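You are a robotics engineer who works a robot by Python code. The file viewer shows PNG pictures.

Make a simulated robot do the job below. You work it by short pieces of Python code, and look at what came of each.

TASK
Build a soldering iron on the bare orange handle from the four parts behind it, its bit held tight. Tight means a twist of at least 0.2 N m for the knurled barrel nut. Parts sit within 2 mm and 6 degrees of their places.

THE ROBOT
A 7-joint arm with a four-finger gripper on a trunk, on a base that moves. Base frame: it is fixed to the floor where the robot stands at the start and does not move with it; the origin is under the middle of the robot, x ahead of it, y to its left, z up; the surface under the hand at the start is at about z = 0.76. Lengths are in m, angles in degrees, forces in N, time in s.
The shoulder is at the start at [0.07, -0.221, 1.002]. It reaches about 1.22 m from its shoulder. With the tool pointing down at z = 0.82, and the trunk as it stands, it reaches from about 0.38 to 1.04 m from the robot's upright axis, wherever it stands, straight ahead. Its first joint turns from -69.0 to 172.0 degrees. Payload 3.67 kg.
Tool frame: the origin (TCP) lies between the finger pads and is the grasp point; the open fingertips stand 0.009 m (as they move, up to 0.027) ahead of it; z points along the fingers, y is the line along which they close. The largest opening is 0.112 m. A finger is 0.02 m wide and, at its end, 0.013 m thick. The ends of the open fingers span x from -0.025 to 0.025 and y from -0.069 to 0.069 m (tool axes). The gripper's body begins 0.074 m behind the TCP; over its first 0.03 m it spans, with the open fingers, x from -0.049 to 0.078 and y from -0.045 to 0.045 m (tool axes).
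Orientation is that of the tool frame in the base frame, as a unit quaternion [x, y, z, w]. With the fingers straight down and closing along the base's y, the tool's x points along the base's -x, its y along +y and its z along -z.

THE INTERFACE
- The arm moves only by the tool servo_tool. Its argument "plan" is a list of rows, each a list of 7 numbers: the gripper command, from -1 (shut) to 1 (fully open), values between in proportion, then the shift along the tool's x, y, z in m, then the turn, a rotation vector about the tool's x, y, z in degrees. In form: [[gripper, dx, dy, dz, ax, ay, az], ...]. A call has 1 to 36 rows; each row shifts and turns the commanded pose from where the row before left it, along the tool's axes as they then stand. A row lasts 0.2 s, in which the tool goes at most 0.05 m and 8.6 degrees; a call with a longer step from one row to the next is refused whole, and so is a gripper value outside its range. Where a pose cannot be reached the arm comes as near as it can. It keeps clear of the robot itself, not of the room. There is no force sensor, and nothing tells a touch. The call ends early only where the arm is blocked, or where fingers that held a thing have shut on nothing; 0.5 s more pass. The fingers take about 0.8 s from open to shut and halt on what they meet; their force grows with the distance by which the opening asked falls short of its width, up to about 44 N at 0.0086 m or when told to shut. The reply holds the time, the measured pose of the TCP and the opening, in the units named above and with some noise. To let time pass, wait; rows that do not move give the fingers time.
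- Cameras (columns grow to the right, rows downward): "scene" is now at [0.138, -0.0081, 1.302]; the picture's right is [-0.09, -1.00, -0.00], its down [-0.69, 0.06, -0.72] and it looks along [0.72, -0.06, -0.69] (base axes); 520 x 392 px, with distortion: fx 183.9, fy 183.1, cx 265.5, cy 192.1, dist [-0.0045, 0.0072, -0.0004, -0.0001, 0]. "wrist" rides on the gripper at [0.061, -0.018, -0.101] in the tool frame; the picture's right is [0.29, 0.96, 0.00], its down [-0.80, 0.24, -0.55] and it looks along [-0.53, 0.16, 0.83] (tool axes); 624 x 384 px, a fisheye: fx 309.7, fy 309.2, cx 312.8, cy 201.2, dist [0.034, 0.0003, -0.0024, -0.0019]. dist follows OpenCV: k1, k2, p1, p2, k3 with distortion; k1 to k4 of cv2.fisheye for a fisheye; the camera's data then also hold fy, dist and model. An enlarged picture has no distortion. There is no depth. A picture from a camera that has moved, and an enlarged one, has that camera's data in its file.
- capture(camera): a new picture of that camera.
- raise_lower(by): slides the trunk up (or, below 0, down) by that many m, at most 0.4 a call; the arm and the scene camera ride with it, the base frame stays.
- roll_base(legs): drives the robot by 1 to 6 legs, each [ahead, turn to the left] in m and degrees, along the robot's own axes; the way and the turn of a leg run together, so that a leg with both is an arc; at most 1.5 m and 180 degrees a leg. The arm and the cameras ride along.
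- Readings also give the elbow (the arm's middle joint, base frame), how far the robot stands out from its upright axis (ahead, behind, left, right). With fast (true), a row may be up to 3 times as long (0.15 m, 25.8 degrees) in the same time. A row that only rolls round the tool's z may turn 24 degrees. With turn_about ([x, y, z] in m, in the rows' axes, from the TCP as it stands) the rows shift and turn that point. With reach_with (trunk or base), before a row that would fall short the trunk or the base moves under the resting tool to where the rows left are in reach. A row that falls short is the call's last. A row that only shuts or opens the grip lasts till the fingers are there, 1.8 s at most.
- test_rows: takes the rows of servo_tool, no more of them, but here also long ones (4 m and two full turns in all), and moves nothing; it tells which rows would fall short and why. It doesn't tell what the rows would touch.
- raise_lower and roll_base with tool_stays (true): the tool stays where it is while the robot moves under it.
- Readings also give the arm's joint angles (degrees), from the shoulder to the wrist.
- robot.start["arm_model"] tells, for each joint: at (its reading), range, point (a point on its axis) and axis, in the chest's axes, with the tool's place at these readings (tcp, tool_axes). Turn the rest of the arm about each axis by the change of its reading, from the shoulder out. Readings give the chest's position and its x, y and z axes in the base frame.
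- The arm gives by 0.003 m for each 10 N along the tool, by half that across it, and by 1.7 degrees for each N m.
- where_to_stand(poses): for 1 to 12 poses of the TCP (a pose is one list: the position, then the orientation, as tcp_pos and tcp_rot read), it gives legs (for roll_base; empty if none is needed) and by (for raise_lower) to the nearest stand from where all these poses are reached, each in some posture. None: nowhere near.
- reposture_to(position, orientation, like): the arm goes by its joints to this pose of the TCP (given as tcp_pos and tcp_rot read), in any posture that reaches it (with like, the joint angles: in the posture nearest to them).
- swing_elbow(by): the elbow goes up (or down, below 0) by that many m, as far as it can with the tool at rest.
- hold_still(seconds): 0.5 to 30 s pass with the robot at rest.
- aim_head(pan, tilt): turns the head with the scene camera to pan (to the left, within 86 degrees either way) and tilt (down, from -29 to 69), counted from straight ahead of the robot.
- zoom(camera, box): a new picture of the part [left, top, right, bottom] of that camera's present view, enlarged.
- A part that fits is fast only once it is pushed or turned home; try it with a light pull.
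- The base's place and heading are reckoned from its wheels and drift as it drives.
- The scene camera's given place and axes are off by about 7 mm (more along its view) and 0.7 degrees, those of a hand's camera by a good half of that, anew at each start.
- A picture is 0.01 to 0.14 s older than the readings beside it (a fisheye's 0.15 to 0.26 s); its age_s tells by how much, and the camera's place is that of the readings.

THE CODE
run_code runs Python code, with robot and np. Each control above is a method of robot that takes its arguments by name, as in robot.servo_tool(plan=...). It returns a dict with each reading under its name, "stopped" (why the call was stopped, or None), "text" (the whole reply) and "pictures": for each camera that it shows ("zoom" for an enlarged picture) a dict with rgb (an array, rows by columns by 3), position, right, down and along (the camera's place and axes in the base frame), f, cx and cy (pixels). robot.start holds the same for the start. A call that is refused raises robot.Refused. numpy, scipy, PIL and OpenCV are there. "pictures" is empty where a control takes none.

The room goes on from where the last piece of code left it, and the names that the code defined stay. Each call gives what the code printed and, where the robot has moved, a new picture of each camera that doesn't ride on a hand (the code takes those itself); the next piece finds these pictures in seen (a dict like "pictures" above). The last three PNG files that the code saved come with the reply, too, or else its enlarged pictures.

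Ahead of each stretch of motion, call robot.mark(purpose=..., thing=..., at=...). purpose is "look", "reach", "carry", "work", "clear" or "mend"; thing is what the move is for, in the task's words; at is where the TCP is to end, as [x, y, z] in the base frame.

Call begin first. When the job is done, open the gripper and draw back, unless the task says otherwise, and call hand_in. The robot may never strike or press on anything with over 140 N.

Request:
begin()

```text
The code runs in /workdir/runs/start0.
clock: 0.0
tcp_pos: [0.5266, 0.1107, 1.1399]
tcp_rot: [0.0, 1.0, 0.001, 0.0]
opening: 0.112
joint angles: [169.6, 0.5, 41.2, 104.7, -7.8, -67.9, 43.6]
elbow: [0.1915, -0.2024, 1.5098]
trunk travel left (down, up): [-0.45, 0.39]
robot x, y, heading: [0.0008, 0.0022, 0.1]
stands out: [0.591, 0.28, 0.3, 0.303]
chest position: [-0.0, -0.0006, 1.0013]
chest axes: [[1.0, 0.0, -0.0001], [0.0, 1.0, 0.0002], [0.0001, -0.0002, 1.0]]
head pan, tilt: [-5.2, 43.8]
at 0 s; pictures: scene
```

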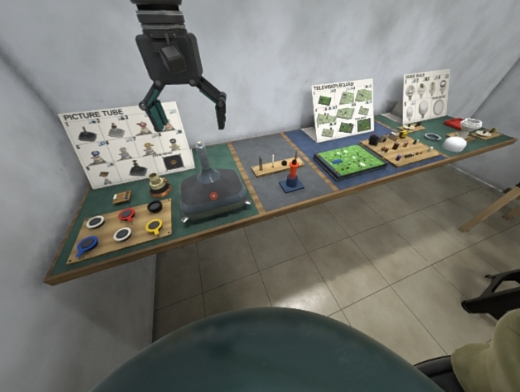

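```python
print(robot.start.keys())
print(robot.start['arm_model'])
for k,v in robot.start['pictures'].items(): print(k,{a:b for a,b in v.items() if a!='rgb'})
from PIL import Image
r=robot.zoom(camera='scene',box=[240,135,320,200])
z=r['pictures']['zoom']; print({a:b for a,b in z.items() if a!='rgb'}, z['rgb'].shape)
Image.fromarray(z['rgb']).save('z1.png')
z1=z
r=robot.zoom(camera='scene',box=[190,100,370,230])
Image.fromarray(r['pictures']['zoom']['rgb']).save('z2.png')
r=robot.capture(camera='wrist')
Image.fromarray(r['pictures']['wrist']['rgb']).save('w.png')
print(r['text'])
```

```text
dict_keys(['stopped', 'text', 'clock', 'tcp_pos', 'tcp_rot', 'opening', 'joint angles', 'elbow', 'trunk travel left (down, up)', 'robot x, y, heading', 'stands out', 'chest position', 'chest axes', 'head pan, tilt', 'pictures', 'arm_model'])
{'at': [169.6, 0.49, 41.23, 104.7, -7.77, -67.92, 43.62], 'range': [[-66.0, 170.0], [-23.0, 147.0], [-147.0, 147.0], [2.0, 144.0], [-164.0, 164.0], [-115.0, 115.0], [-172.0, 172.0]], 'point': [[0.0699, -0.136, 0.0001], [0.0699, -0.2213, 0.0001], [0.098, -0.2226, 0.1536], [0.1908, -0.2016, 0.5068], [0.3071, -0.0975, 0.4827], [0.526, 0.1112, 0.3601], [0.526, 0.1112, 0.3051]], 'axis': [[0.0, -1.0, 0.0002], [0.9836, 0.0, -0.1805], [0.1805, -0.0084, 0.9835], [-0.6471, 0.7521, 0.1251], [0.6707, 0.6396, -0.3757], [0.6902, -0.7236, 0.0002], [0.0003, 0.0001, -1.0]], 'slides': [False, False, False, False, False, False, False], 'tcp': [0.5261, 0.1112, 0.1386], 'tool_axes': [[-1.0, -0.0005, -0.0003], [-0.0005, 1.0, 0.0001], [0.0003, 0.0001, -1.0]]}
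scene {'position': array([ 0.138 , -0.0081,  1.302 ]), 'right': array([-8.99e-02, -9.96e-01, -1.00e-04]), 'down': array([-0.6899,  0.0624, -0.7212]), 'along': array([ 0.7183, -0.0647, -0.6927]), 'f': 183.9, 'cx': 265.5, 'cy': 192.1, 'fy': 183.1, 'dist': array([-0.0045,  0.0072, -0.0004, -0.0001,  0.    ]), 'model': 'radial', 'age_s': 0.104}
wrist {'position': array([0.4649, 0.094 , 1.243 ]), 'right': array([-2.882e-01,  9.576e-01,  6.000e-04]), 'down': array([0.797 , 0.2394, 0.5544]), 'along': array([ 0.5307,  0.1603, -0.8322]), 'f': 309.7, 'cx': 312.8, 'cy': 201.2, 'fy': 309.2, 'dist': array([ 0.034 ,  0.0003, -0.0024, -0.0019]), 'model': 'fisheye', 'age_s': 0.228}
{'position': array([ 0.138 , -0.0081,  1.302 ]), 'right': array([-8.99e-02, -9.96e-01, -1.00e-04]), 'down': array([-0.6899,  0.0624, -0.7212]), 'along': array([ 0.7183, -0.0647, -0.6927]), 'f': 1102.5, 'cx': 172.8, 'cy': 343.8, 'age_s': 0.104} (392, 520, 3)
taken
at 0 s; pictures: z1.png, z2.png, w.png
```

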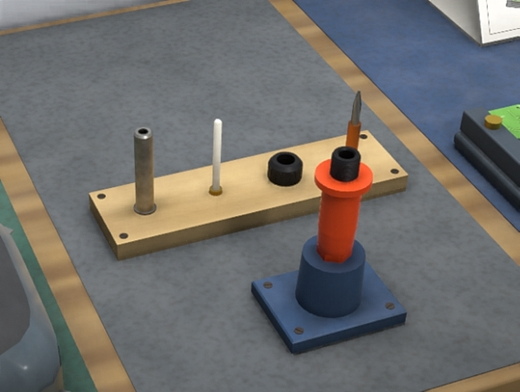

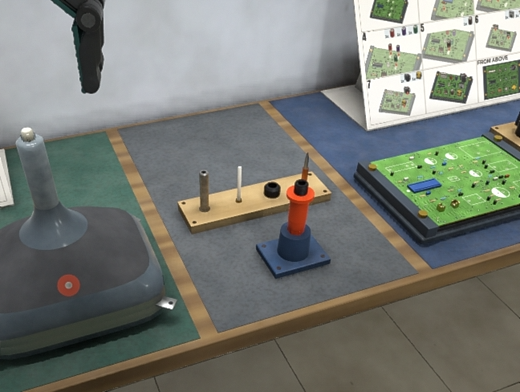

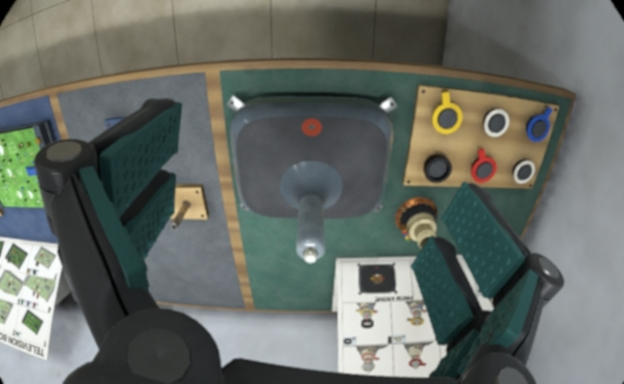

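```python
import cv2
def info(p): return {a:b for a,b in p.items() if a!='rgb'}
def zoom(cam,box,name,scale=2):
    r=robot.zoom(camera=cam,box=box); z=r['pictures']['zoom']
    im=Image.fromarray(z['rgb']); im=im.resize((im.width*scale,im.height*scale),Image.LANCZOS); im.save(name)
    return z
za=zoom('scene',[253,150,285,174],'za.png')
zb=zoom('scene',[277,147,309,171],'zb.png')
zc=zoom('scene',[272,157,320,195],'zc.png')
print(info(za),info(zb),info(zc))
```

```text
{'position': array([ 0.138 , -0.0081,  1.302 ]), 'right': array([-8.99e-02, -9.96e-01, -1.00e-04]), 'down': array([-0.6899,  0.0624, -0.7212]), 'along': array([ 0.7183, -0.0647, -0.6927]), 'f': 2852.1, 'cx': 205.3, 'cy': 665.0, 'age_s': 0.104} {'position': array([ 0.138 , -0.0081,  1.302 ]), 'right': array([-8.99e-02, -9.96e-01, -1.00e-04]), 'down': array([-0.6899,  0.0624, -0.7212]), 'along': array([ 0.7183, -0.0647, -0.6927]), 'f': 2852.1, 'cx': -167.0, 'cy': 711.2, 'age_s': 0.104} {'position': array([ 0.138 , -0.0081,  1.302 ]), 'right': array([-8.99e-02, -9.96e-01, -1.00e-04]), 'down': array([-0.6899,  0.0624, -0.7212]), 'along': array([ 0.7183, -0.0647, -0.6927]), 'f': 1887.0, 'cx': -53.1, 'cy': 361.8, 'age_s': 0.104}
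at 0 s; pictures: za.png, zb.png, zc.png
```

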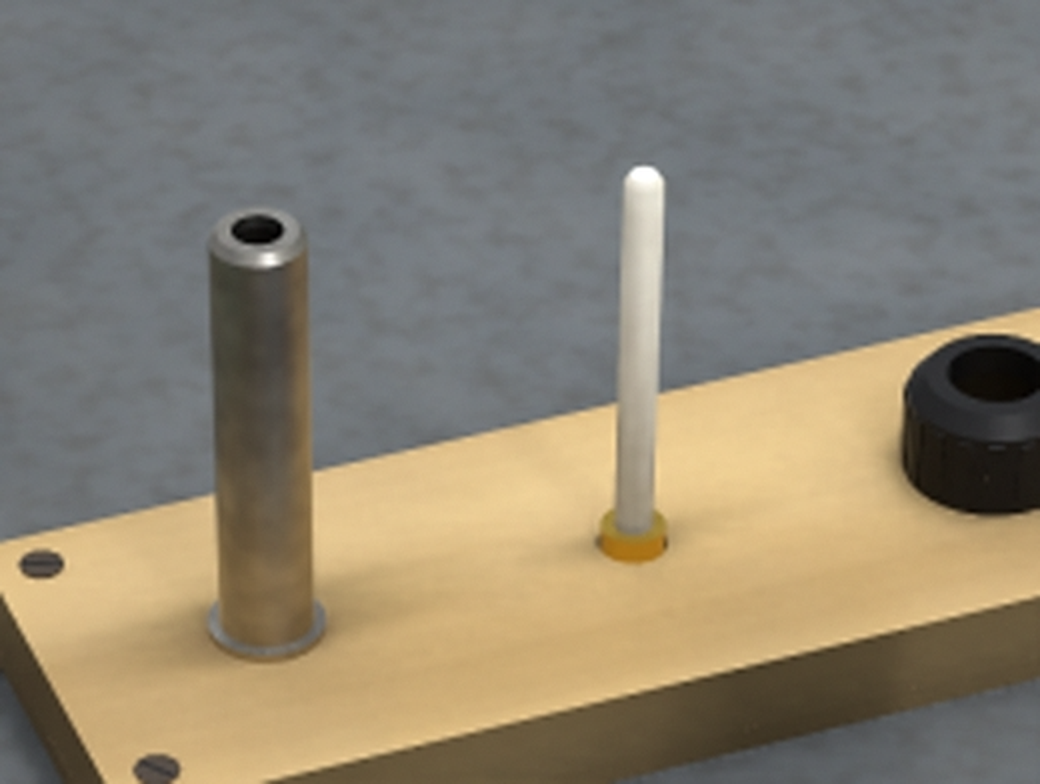

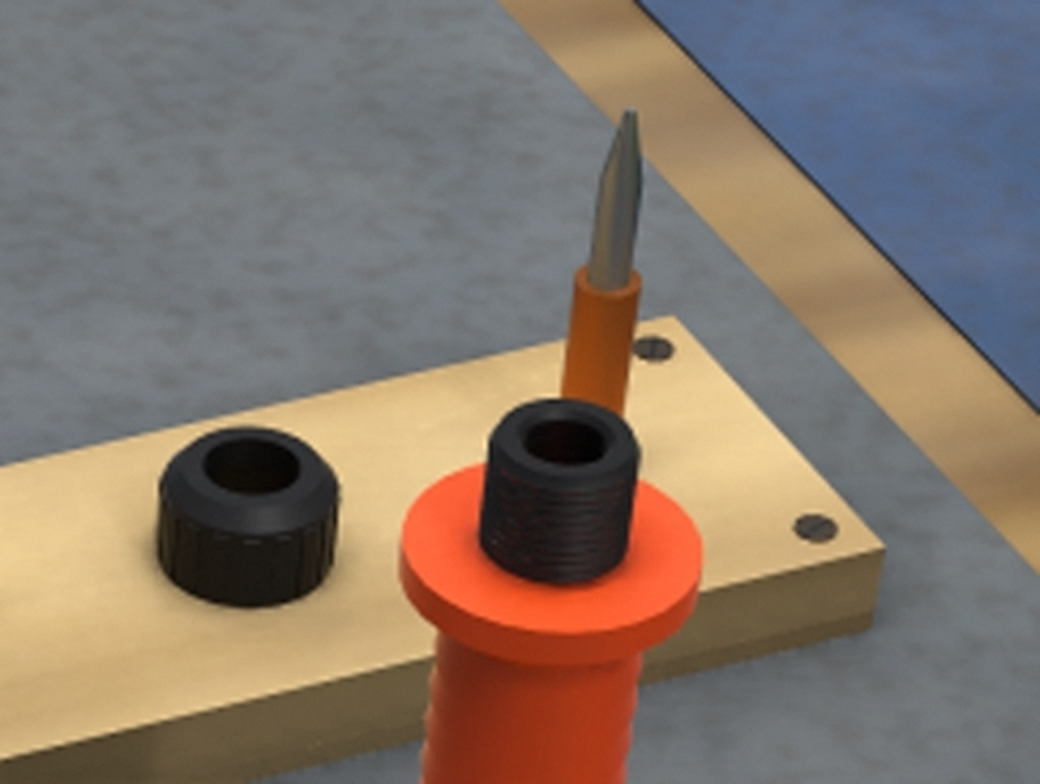

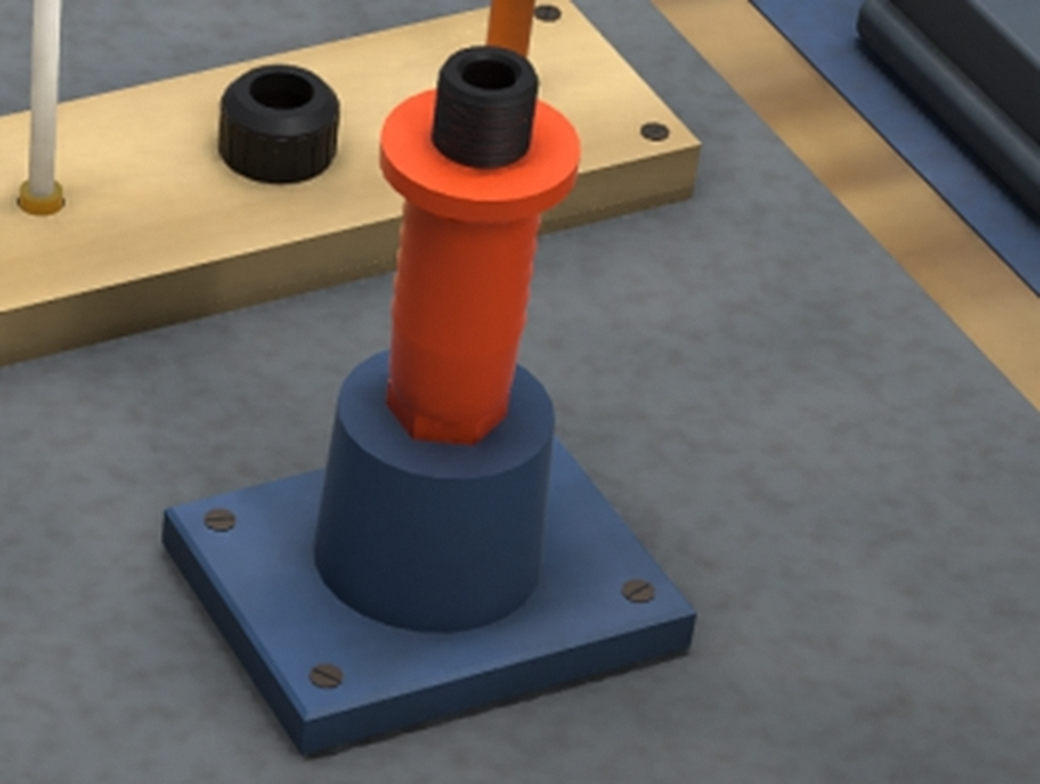

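```python
def ray(p,u,v):
    if p.get('model')=='fisheye':
        K=np.array([[p['f'],0,p['cx']],[0,p['fy'],p['cy']],[0,0,1]])
        x,y=cv2.fisheye.undistortPoints(np.array([[[u,v]]],float),K,np.array(p['dist'],float))[0,0]
    elif p.get('model')=='radial':
        K=np.array([[p['f'],0,p['cx']],[0,p['fy'],p['cy']],[0,0,1]])
        x,y=cv2.undistortPoints(np.array([[[u,v]]],float),K,np.array(p['dist'],float))[0,0]
    else:
        x=(u-p['cx'])/p['f']; y=(v-p['cy'])/p.get('fy',p['f'])
    d=np.array(p['along'])+x*np.array(p['right'])+y*np.array(p['down'])
    return np.array(p['position']),d/np.linalg.norm(d)
def atz(p,u,v,z):
    o,d=ray(p,u,v); return o+d*(z-o[2])/d[2]
def above(p,u,v,xy):
    o,d=ray(p,u,v); t=np.dot(np.array(xy[:2])-o[:2],d[:2])/np.dot(d[:2],d[:2]); return o+t*d
def s2(u,v,s=2): return (u+.5)/s-.5,(v+.5)/s-.5
np.set_printoptions(precision=4,suppress=True)
T=0.76
c=atz(zc,*s2(307,756),T); print('stand corner',c, above(zc,*s2(307,719),c))
c=atz(zb,*s2(872,628),T); print('board corner',c, above(zb,*s2(884,548),c))
zs=above(zc,*s2(307,719),atz(zc,*s2(307,756),T))[2]; zB=above(zb,*s2(884,548),c)[2]
sc=[atz(zc,*s2(*q),zs) for q in [(220,519),(326,676),(638,591)]]; print(sc); H=(sc[0]+sc[2])/2; print('H',H)
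print('nipple top',above(zb,*s2(565,440),H), 'flange top',above(zb,*s2(552,545),H))
S=atz(za,*s2(267,625),zB); print('sleeve',S,above(za,*s2(257,229),S))
E=atz(za,*s2(633,543),zB); print('heater',E,above(za,*s2(644,175),E),above(za,*s2(634,523),E))
N=atz(zb,*s2(246,553),zB); print('nut',N,above(zb,*s2(251,466),N))
B=N+(N-E); print('bit',B,above(zb,*s2(630,110),B),above(zb,*s2(608,279),B))
for q in [(101,196),(123,236),(363,136),(394,171)]: print(atz(z1,*q,zB))
w0=robot.capture(camera='wrist')['pictures']['wrist']
zw=zoom('wrist',[140,170,244,234],'zw.png'); print(info(zw))
```

```text
stand corner [ 0.683  -0.1423  0.76  ] [ 0.6832 -0.1416  0.7704]
board corner [ 0.866  -0.2679  0.76  ] [ 0.8661 -0.2676  0.7754]
[array([ 0.7465, -0.1334,  0.7704]), array([ 0.6955, -0.1476,  0.7704]), array([ 0.7155, -0.2178,  0.7704])]
H [ 0.731  -0.1756  0.7704]
nipple top [ 0.731  -0.1755  0.8924] flange top [ 0.731  -0.1756  0.8764]
sleeve [ 0.8411 -0.0493  0.7754] [ 0.8412 -0.0491  0.8463]
heater [ 0.8571 -0.1076  0.7754] [ 0.8571 -0.1074  0.8419] [ 0.8571 -0.1076  0.7793]
nut [ 0.8739 -0.1666  0.7754] [ 0.8739 -0.1662  0.7919]
bit [ 0.8906 -0.2256  0.7754] [ 0.891  -0.2242  0.8418] [ 0.891  -0.2242  0.8117]
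[ 0.8595 -0.0153  0.7754]
[ 0.8064 -0.0299  0.7754]
[ 0.9256 -0.2429  0.7754]
[ 0.8723 -0.2573  0.7754]
{'position': array([0.4649, 0.094 , 1.243 ]), 'right': array([-0.2882,  0.9576,  0.0006]), 'down': array([0.797 , 0.2394, 0.5544]), 'along': array([ 0.5307,  0.1603, -0.8322]), 'f': 1588.9, 'cx': 982.3, 'cy': 307.2, 'age_s': 0.228}
at 0 s; pictures: zw.png
```

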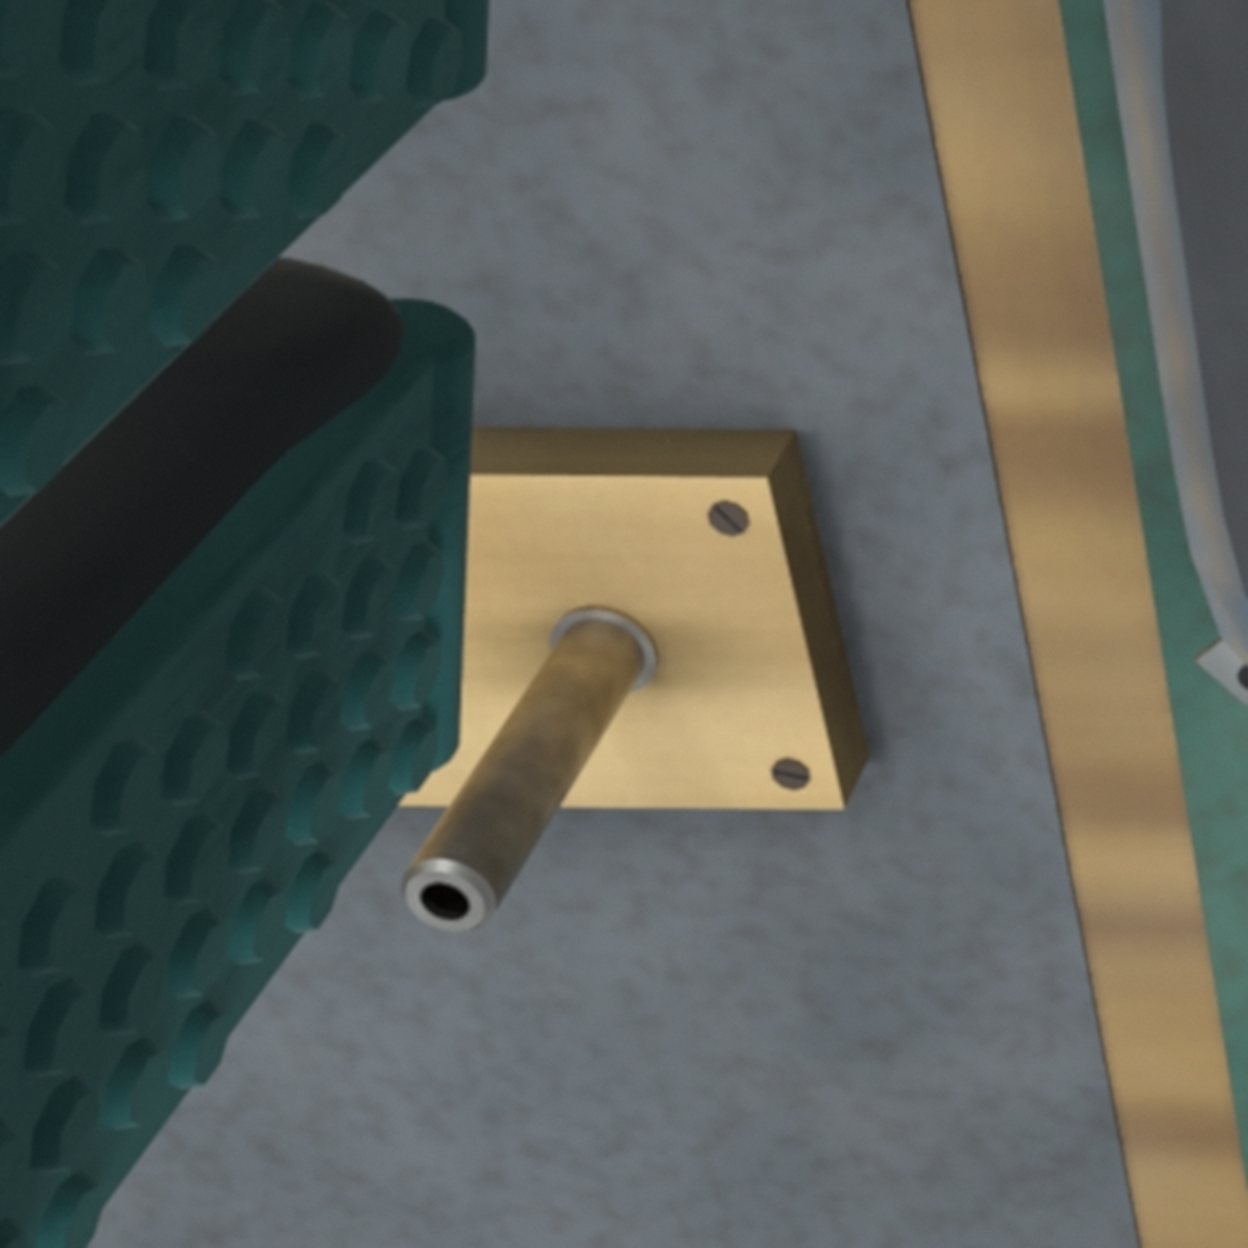

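```python
g1=zoom('scene',[125,55,245,145],'g1.png')
g2=zoom('wrist',[20,80,250,310],'g2.png',scale=1)
g3=zoom('wrist',[370,160,594,384],'g3.png',scale=1)
print(info(g1),info(g2),info(g3))
```

```text
{'position': array([ 0.138 , -0.0081,  1.302 ]), 'right': array([-0.0899, -0.996 , -0.0001]), 'down': array([-0.6899,  0.0624, -0.7212]), 'along': array([ 0.7183, -0.0647, -0.6927]), 'f': 796.6, 'cx': 608.3, 'cy': 595.9, 'age_s': 0.104} {'position': array([0.4649, 0.094 , 1.243 ]), 'right': array([-0.2882,  0.9576,  0.0006]), 'down': array([0.797 , 0.2394, 0.5544]), 'along': array([ 0.5307,  0.1603, -0.8322]), 'f': 514.1, 'cx': 729.5, 'cy': 329.4, 'age_s': 0.228} {'position': array([0.4649, 0.094 , 1.243 ]), 'right': array([-0.2882,  0.9576,  0.0006]), 'down': array([0.797 , 0.2394, 0.5544]), 'along': array([ 0.5307,  0.1603, -0.8322]), 'f': 490.0, 'cx': -92.2, 'cy': 123.1, 'age_s': 0.228}
at 0 s; pictures: g1.png, g2.png, g3.png
```

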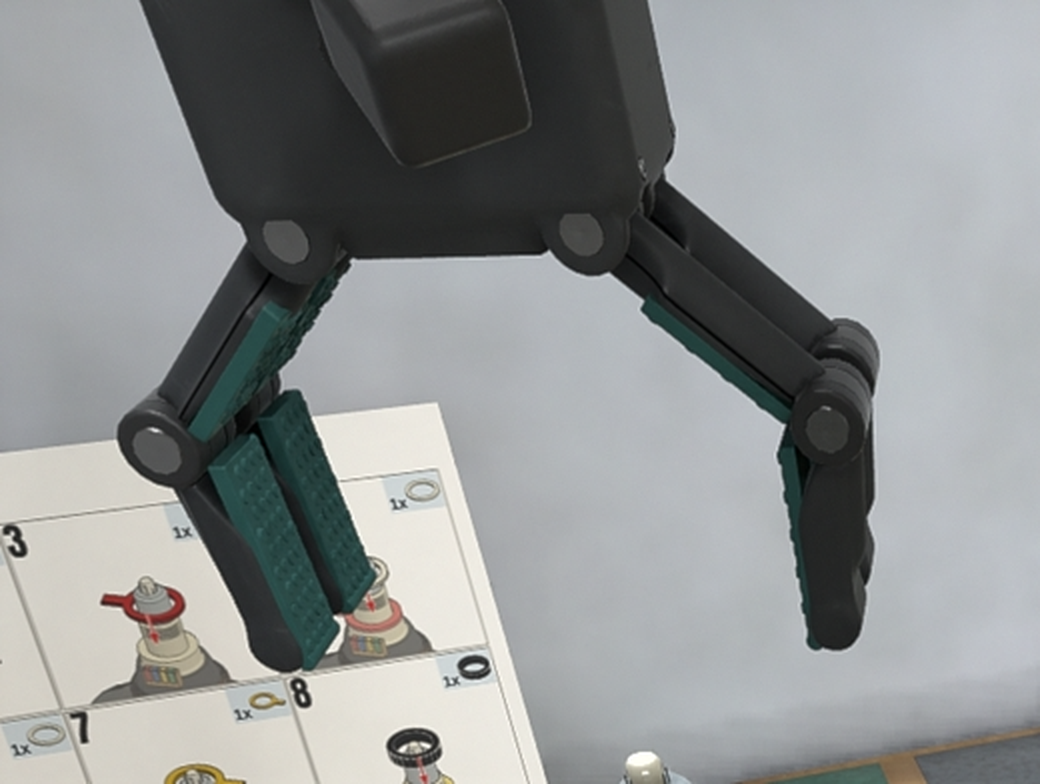

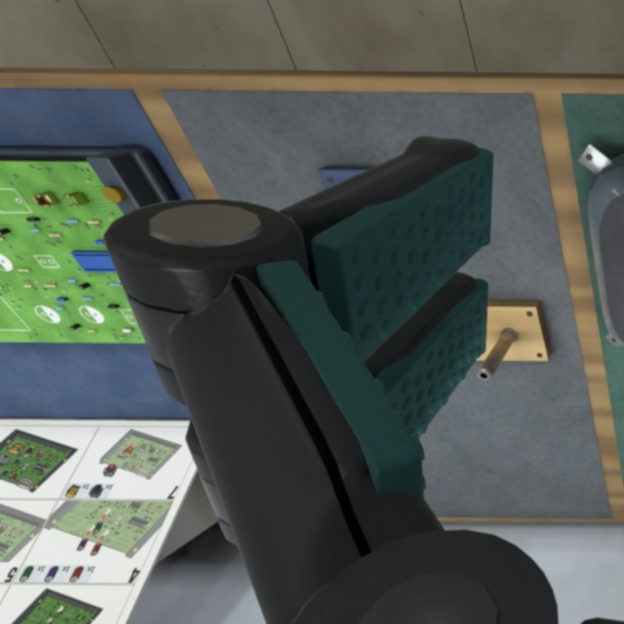

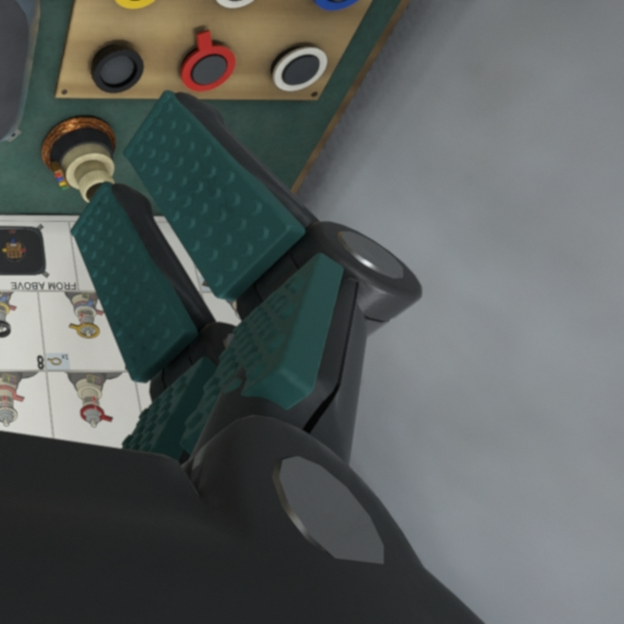

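```python
from scipy.spatial.transform import Rotation as Rot, Slerp
def tri(rays):
    A=np.zeros((3,3));b=np.zeros(3)
    for o,d in rays:
        M=np.eye(3)-np.outer(d,d);A+=M;b+=M@o
    x=np.linalg.solve(A,b)
    return x,[round(float(np.linalg.norm(np.cross(x-o,d))),4) for o,d in rays]
s0=robot.start['pictures']['scene']
print('sleeve top',tri([ray(za,*s2(257,229)),ray(zw,*s2(444,900))]))
print('screw',tri([ray(za,*s2(41,564)),ray(zw,*s2(790,773))]))
print('screw',tri([ray(za,*s2(157,769)),ray(zw,*s2(728,517))]))
print('tube top',tri([ray(s0,199,143),ray(w0,310,256)]))
def Rdown(yaw,tilt=0):
    return Rot.from_euler('z',yaw,degrees=True)*Rot.from_quat([0,1,0,0])*Rot.from_euler('y',tilt,degrees=True)
def rows_from(poses,p0,R0):
    rows=[];p=np.array(p0,float);R=R0
    for g,q,Q in poses:
        d=R.inv().apply(np.array(q)-p); a=(R.inv()*Q).as_rotvec(degrees=True)
        rows.append([float(g),*map(float,d),*map(float,a)]);p=np.array(q,float);R=Q
    return rows
cmd={'p':np.array(robot.start['tcp_pos']),'R':Rot.from_quat(robot.start['tcp_rot']),'g':1.0}
r=robot.test_rows(plan=rows_from([(1,[0.72,-0.07,1.04],Rdown(30)),(1,[0.868,-0.097,0.90],Rdown(45)),(1,[0.868,-0.097,0.84],Rdown(45)),(1,[0.868,-0.097,1.0],Rdown(45)),(1,[0.742,-0.165,1.0],Rdown(45)),(1,[0.742,-0.165,1.1],Rdown(45)),(1,[0.90,-0.215,0.83],Rdown(45))],cmd['p'],cmd['R']))
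print(r)
r=robot.capture(camera='wrist'); print({k:v for k,v in r.items() if k!='pictures'}, info(r['pictures']['wrist']))
# finger geometry in the tool frame (open)
P0,R0=cmd['p'],cmd['R']
def totool(o,d,P,R): return R.inv().apply(o-P),R.inv().apply(d)
def onplane(o,d,ax,val): return o+d*(val-o[ax])/d[ax]
for q in [(168,92),(123,152),(304,231),(219,298),(107,185),(71,232),(197,334),(133,381)]:
    print(q,onplane(*totool(*ray(g3,*q),P0,R0),1,0.056))
for q in [(493,153),(490,243),(487,282),(485,350),(329,252)]:
    print(q,onplane(*totool(*ray(g2,*q),P0,R0),1,-0.056))
print('hinges')
for a,b,c in [((156,450),g3,(372,257)),((286,241),g3,(330,510)),((826,427),g2,(205,224))]:
    x,e=tri([ray(g1,*s2(*a)),ray(b,*c)]);print(R0.inv().apply(x-P0),e)
```

```text
sleeve top (array([ 0.8436, -0.0483,  0.8437]), [0.0013, 0.0013])
screw (array([ 0.8618, -0.014 ,  0.7728]), [0.0019, 0.0019])
screw (array([ 0.8074, -0.0291,  0.7741]), [0.0018, 0.0018])
tube top (array([0.6755, 0.1533, 1.015 ]), [0.0012, 0.0012])
{'stopped': None, 'text': 'every row is in reach', 'every row is in reach': '', 'pictures': {}}
{'stopped': None, 'text': 'taken', 'taken': ''} {'position': array([0.4649, 0.094 , 1.243 ]), 'right': array([-0.2882,  0.9576,  0.0006]), 'down': array([0.797 , 0.2394, 0.5544]), 'along': array([ 0.5307,  0.1603, -0.8322]), 'f': 309.7, 'cx': 312.8, 'cy': 201.2, 'fy': 309.2, 'dist': array([ 0.034 ,  0.0003, -0.0024, -0.0019]), 'model': 'fisheye', 'age_s': 0.228}
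(168, 92) [ 0.0253  0.056  -0.0066]
(123, 152) [ 0.0066  0.056  -0.0053]
(304, 231) [ 0.0269  0.056  -0.0508]
(219, 298) [ 0.008   0.056  -0.0491]
(107, 185) [-0.0028  0.056  -0.0075]
(71, 232) [-0.0218  0.056  -0.0062]
(197, 334) [ 0.     0.056 -0.051]
(133, 381) [-0.02   0.056 -0.049]
(493, 153) [ 0.0194 -0.056   0.0077]
(490, 243) [-0.0023 -0.056   0.0083]
(487, 282) [-0.0126 -0.056   0.0075]
(485, 350) [-0.0346 -0.056   0.0083]
(329, 252) [ 0.0215 -0.056  -0.0452]
hinges
[ 0.024   0.0717 -0.0464] [0.0031, 0.0031]
[ 0.0262  0.029  -0.0847] [0.003, 0.003]
[ 0.0221 -0.0683 -0.0449] [0.0013, 0.0013]
at 0 s; pictures: scene
```

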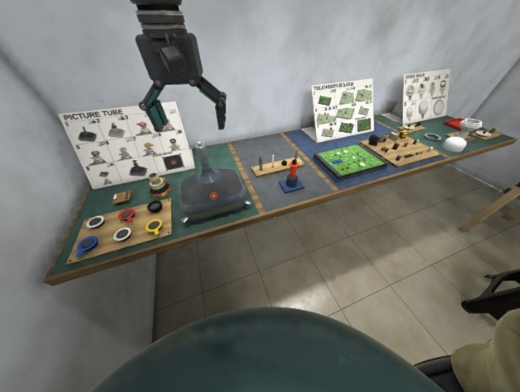

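```python
def G(w): return float(np.clip(w/0.056-1,-1,1))
log=[]
def state(r):
    p=np.array(r['tcp_pos']);R=Rot.from_quat(r['tcp_rot'])
    st=dict(p=p,R=R,cp=cmd['p'].copy(),cR=cmd['R'],open=r['opening'],q=np.array(r['joint angles']),chest=np.array(r['chest position']),t=r['clock'],r=r)
    log.append(st)
    print('t',r['clock'],'stopped',r['stopped'],'tcp',p,'err mm',np.round((p-cmd['p'])*1e3,1),'rot err',np.round((R*cmd['R'].inv()).as_rotvec(degrees=True),2),'open',r['opening'],'q',r['joint angles'],'chest',r['chest position'])
    return st
def run(poses,**k):
    rows=rows_from(poses,cmd['p'],cmd['R'])
    r=robot.servo_tool(plan=rows,**k)
    cmd['g'],cmd['p'],cmd['R']=poses[-1][0],np.array(poses[-1][1],float),poses[-1][2]
    return state(r)
def ease(n):
    t=np.arange(1,n+1)/n
    return 0.5*t+0.5*(0.5-0.5*np.cos(np.pi*t))
def line(p,R=None,g=None,n=5,frm=None,ctrl=None):
    g0,p0,R0=frm if frm else (cmd['g'],cmd['p'],cmd['R'])
    R=R0 if R is None else R; g=g0 if g is None else g
    sl=Slerp([0,1],Rot.concatenate([R0,R]))
    pts=[np.array(p0,float)]+[np.array(c,float) for c in (ctrl or [])]+[np.array(p,float)]
    def bez(s):
        q=pts
        while len(q)>1: q=[a*(1-s)+b*s for a,b in zip(q[:-1],q[1:])]
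        return q[0]
    return [(g0+(g-g0)*s,bez(s),sl(min(s,1))) for s in ease(n)]
robot.mark(purpose='reach',thing='ceramic heater',at=[0.868,-0.097,0.84])
sA=run(line([0.68,-0.04,1.07],Rdown(12),G(0.034),n=8))
print(sA['r']['text'], sA['r']['pictures'].keys())
def cap(cam,name,scale=2):
    z=robot.capture(camera=cam)['pictures'][cam]
    im=Image.fromarray(z['rgb']); im.resize((im.width*scale,im.height*scale),Image.LANCZOS).save(name); return z
wA=cap('wrist','wA.png'); print(info(wA))
print(sA['R'].inv().apply(wA['position']-sA['p']))
```

```text
t 2.2 stopped None tcp [ 0.68   -0.0405  1.0709] err mm [ 0.  -0.5  0.9] rot err [ 0.01 -0.11  0.05] open 0.0342 q [151.1, 16.9, 40.3, 100.1, -32.9, -69.5, 32.9] chest [-0.0, -0.0007, 1.0017]
clock: 2.2
tcp_pos: [0.68, -0.0405, 1.0709]
tcp_rot: [-0.105, 0.995, 0.0, 0.001]
opening: 0.0342
joint angles: [151.1, 16.9, 40.3, 100.1, -32.9, -69.5, 32.9]
elbow: [0.3374, -0.3497, 1.4285]
joints allow a turn about the tool's z of: [160.0, -230.0]
trunk travel left (down, up): [-0.45, 0.39]
robot x, y, heading: [0.0008, 0.0022, 0.1]
stands out: [0.743, 0.28, 0.3, 0.44]
chest position: [-0.0, -0.0007, 1.0017]
chest axes: [[1.0, 0.0, -0.0001], [0.0, 1.0, 0.0003], [0.0001, -0.0003, 1.0]]
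head pan, tilt: [-5.2, 43.8] dict_keys([])
{'position': array([ 0.6235, -0.0708,  1.1739]), 'right': array([-0.4795,  0.8776, -0.0014]), 'down': array([0.7291, 0.3994, 0.5558]), 'along': array([ 0.4884,  0.2655, -0.8313]), 'f': 309.7, 'cx': 312.8, 'cy': 201.2, 'fy': 309.2, 'dist': array([ 0.034 ,  0.0003, -0.0024, -0.0019]), 'model': 'fisheye', 'age_s': 0.214}
[ 0.0614 -0.0179 -0.1031]
at 2 s; pictures: scene, wA.png
```

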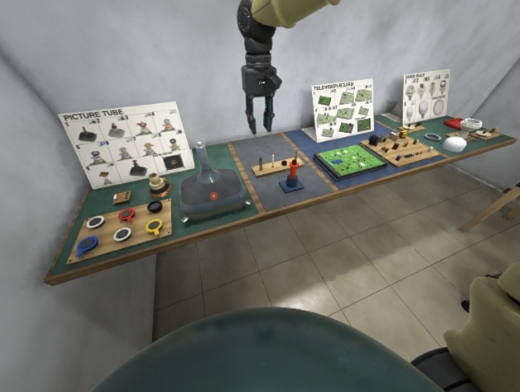

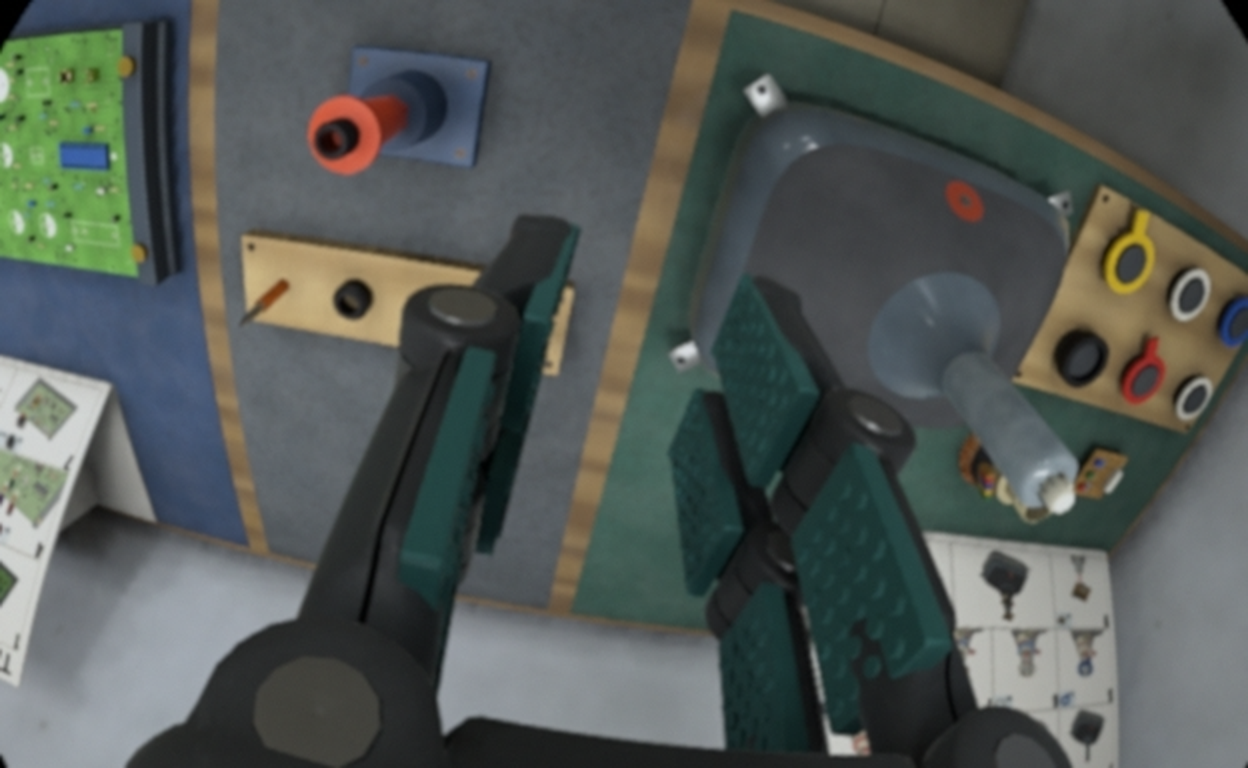

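```python
A1=zoom('wrist',[145,5,249,109],'A1.png')
A2=zoom('wrist',[105,90,209,194],'A2.png')
A3=zoom('scene',[215,70,305,138],'A3.png')
```

```text
at 2 s; pictures: A1.png, A2.png, A3.png
```

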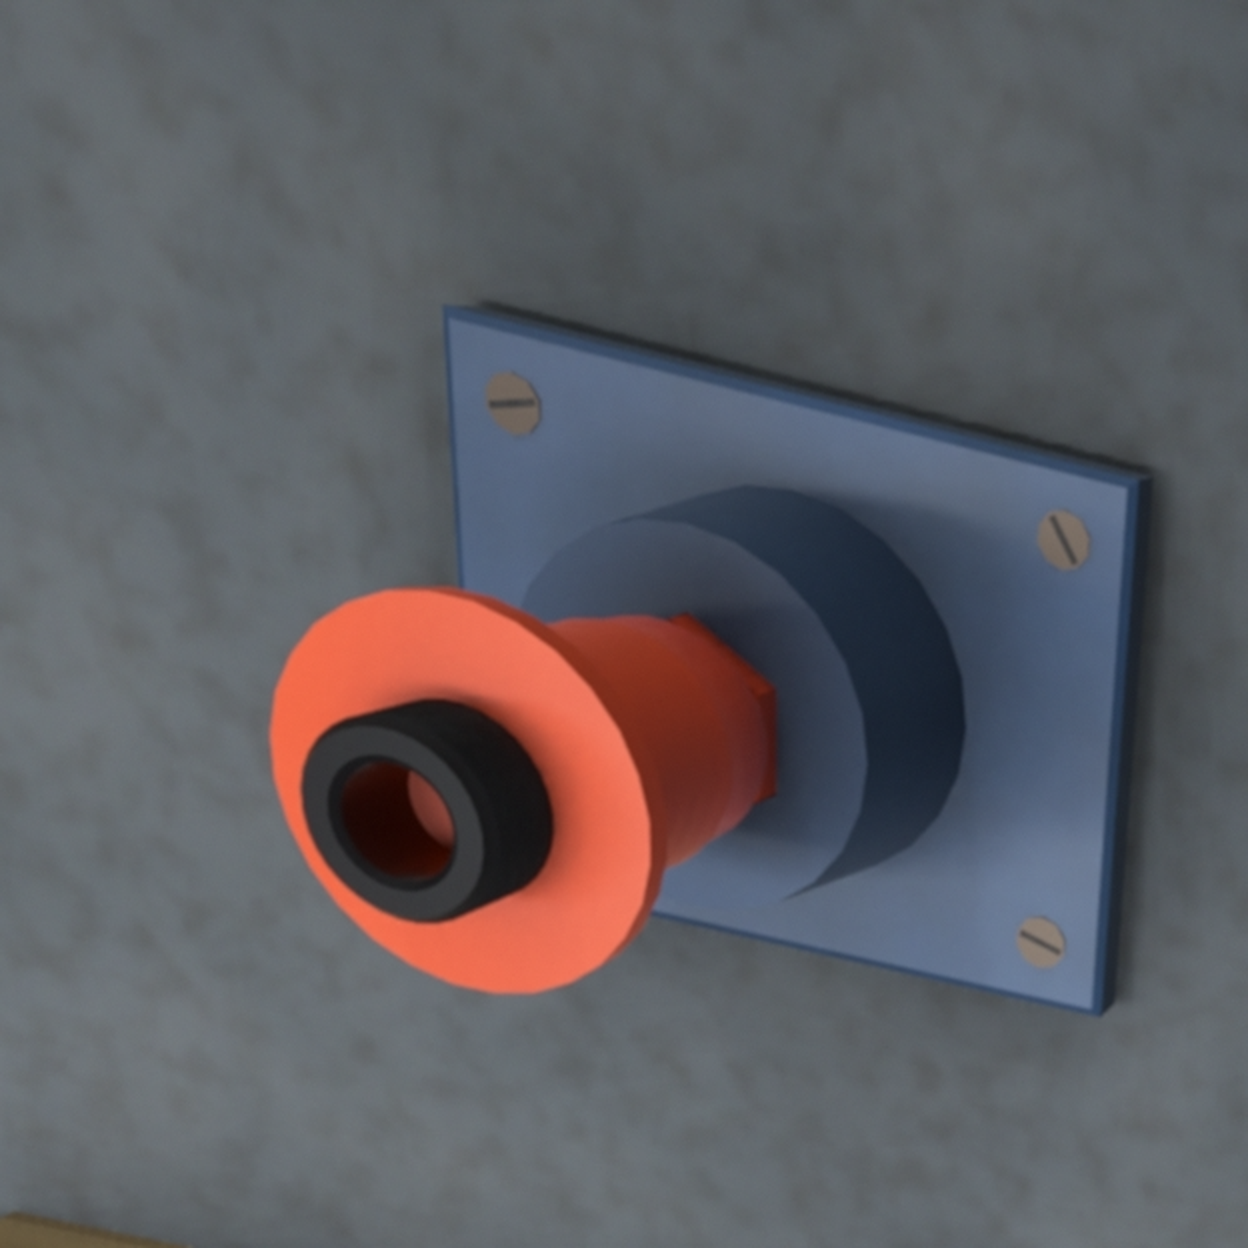

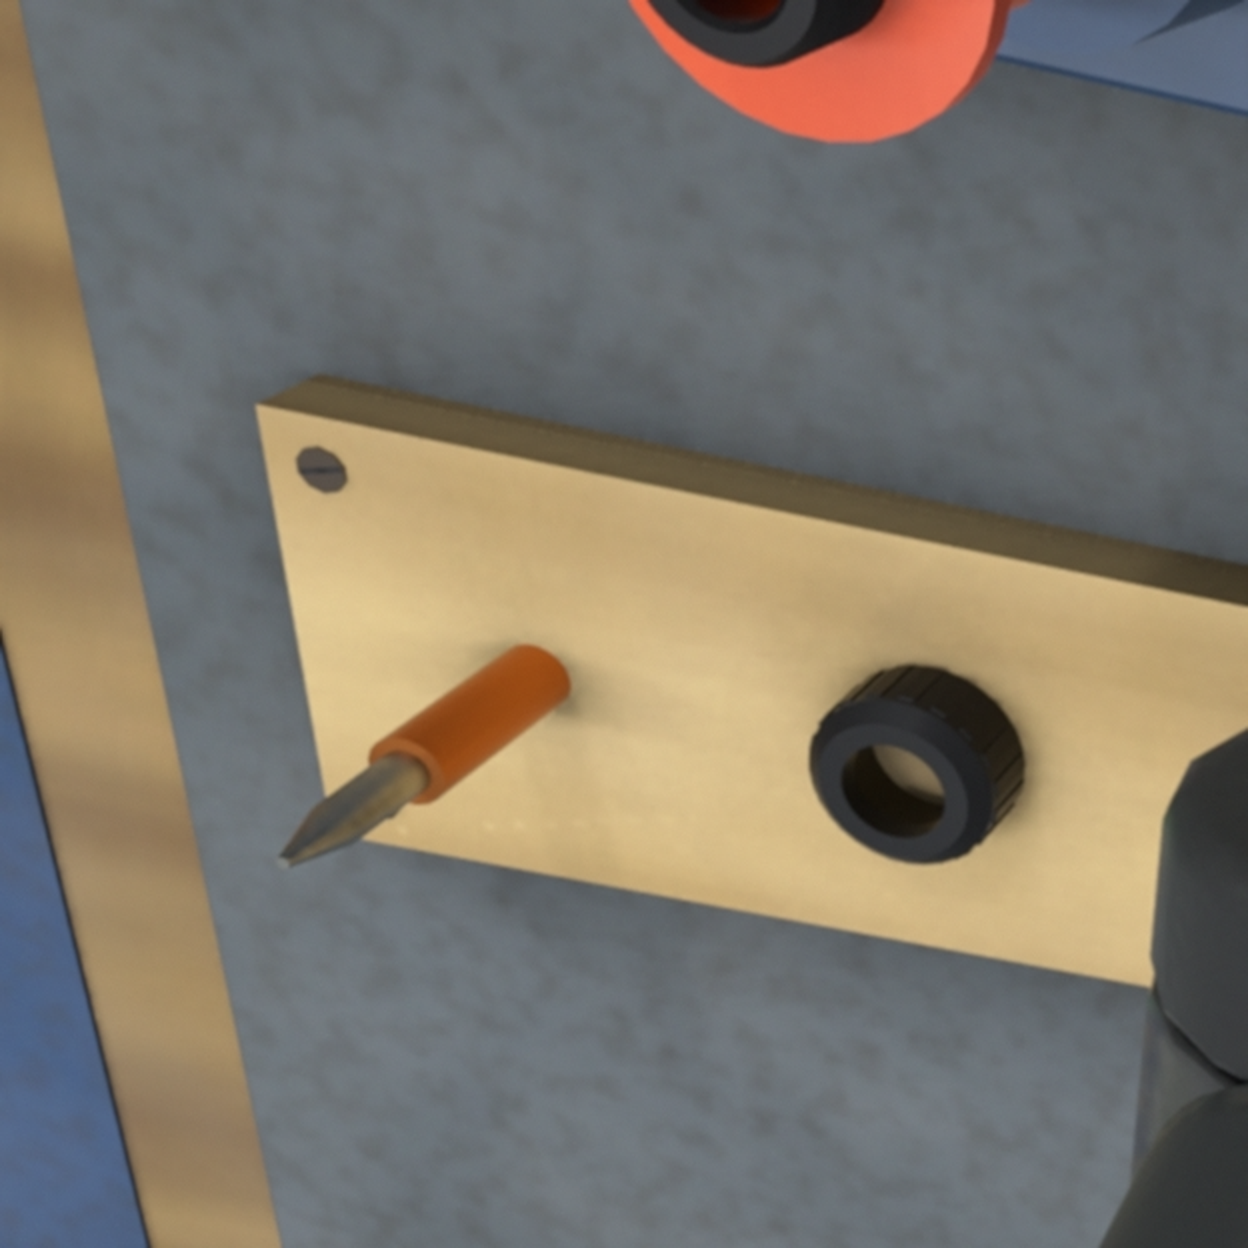

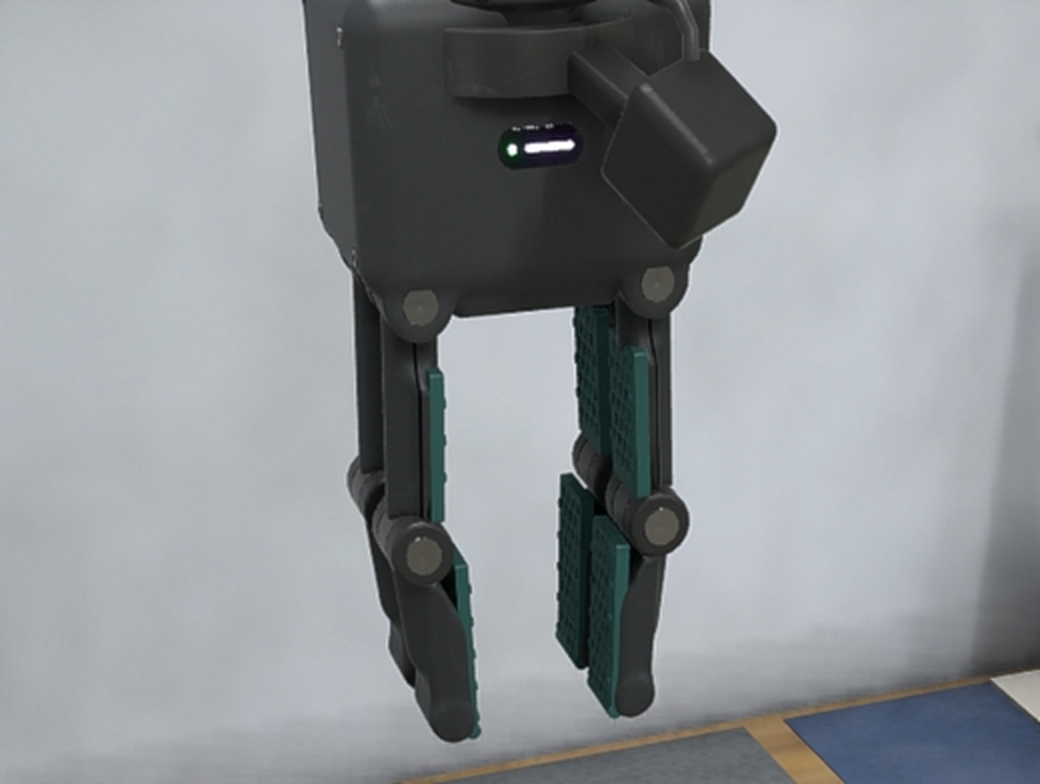

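```python
A4=zoom('wrist',[235,95,455,315],'A4.png')
R45=Rdown(45)
sB=run(line([0.869,-0.096,0.892],R45,n=9,ctrl=[[0.84,-0.088,0.99]]))
wB=cap('wrist','wB.png'); print(info(wB))
print(sB['R'].inv().apply(wB['position']-sB['p']))
B0=zoom('scene',[237,120,324,185],'B0.png'); print(info(B0))
```

```text
t 4.6 stopped None tcp [ 0.8704 -0.0954  0.893 ] err mm [1.4 0.6 1. ] rot err [-0.04  0.11 -0.08] open 0.0342 q [125.7, 17.3, 41.6, 79.2, -46.3, -67.9, -7.2] chest [0.0001, -0.0006, 1.0012]
{'position': array([ 0.8396, -0.1511,  0.994 ]), 'right': array([-0.881 ,  0.4732,  0.001 ]), 'down': array([0.3956, 0.7353, 0.5502]), 'along': array([ 0.2596,  0.4851, -0.835 ]), 'f': 309.7, 'cx': 312.8, 'cy': 201.2, 'fy': 309.2, 'dist': array([ 0.034 ,  0.0003, -0.0024, -0.0019]), 'model': 'fisheye', 'age_s': 0.21}
[ 0.0613 -0.0176 -0.1009]
{'position': array([ 0.1381, -0.0082,  1.302 ]), 'right': array([-0.0899, -0.996 , -0.0002]), 'down': array([-0.69  ,  0.0624, -0.7211]), 'along': array([ 0.7182, -0.0647, -0.6928]), 'f': 1099.1, 'cx': 170.1, 'cy': 433.5, 'age_s': 0.086}
at 5 s; pictures: scene, A4.png, wB.png, B0.png
```

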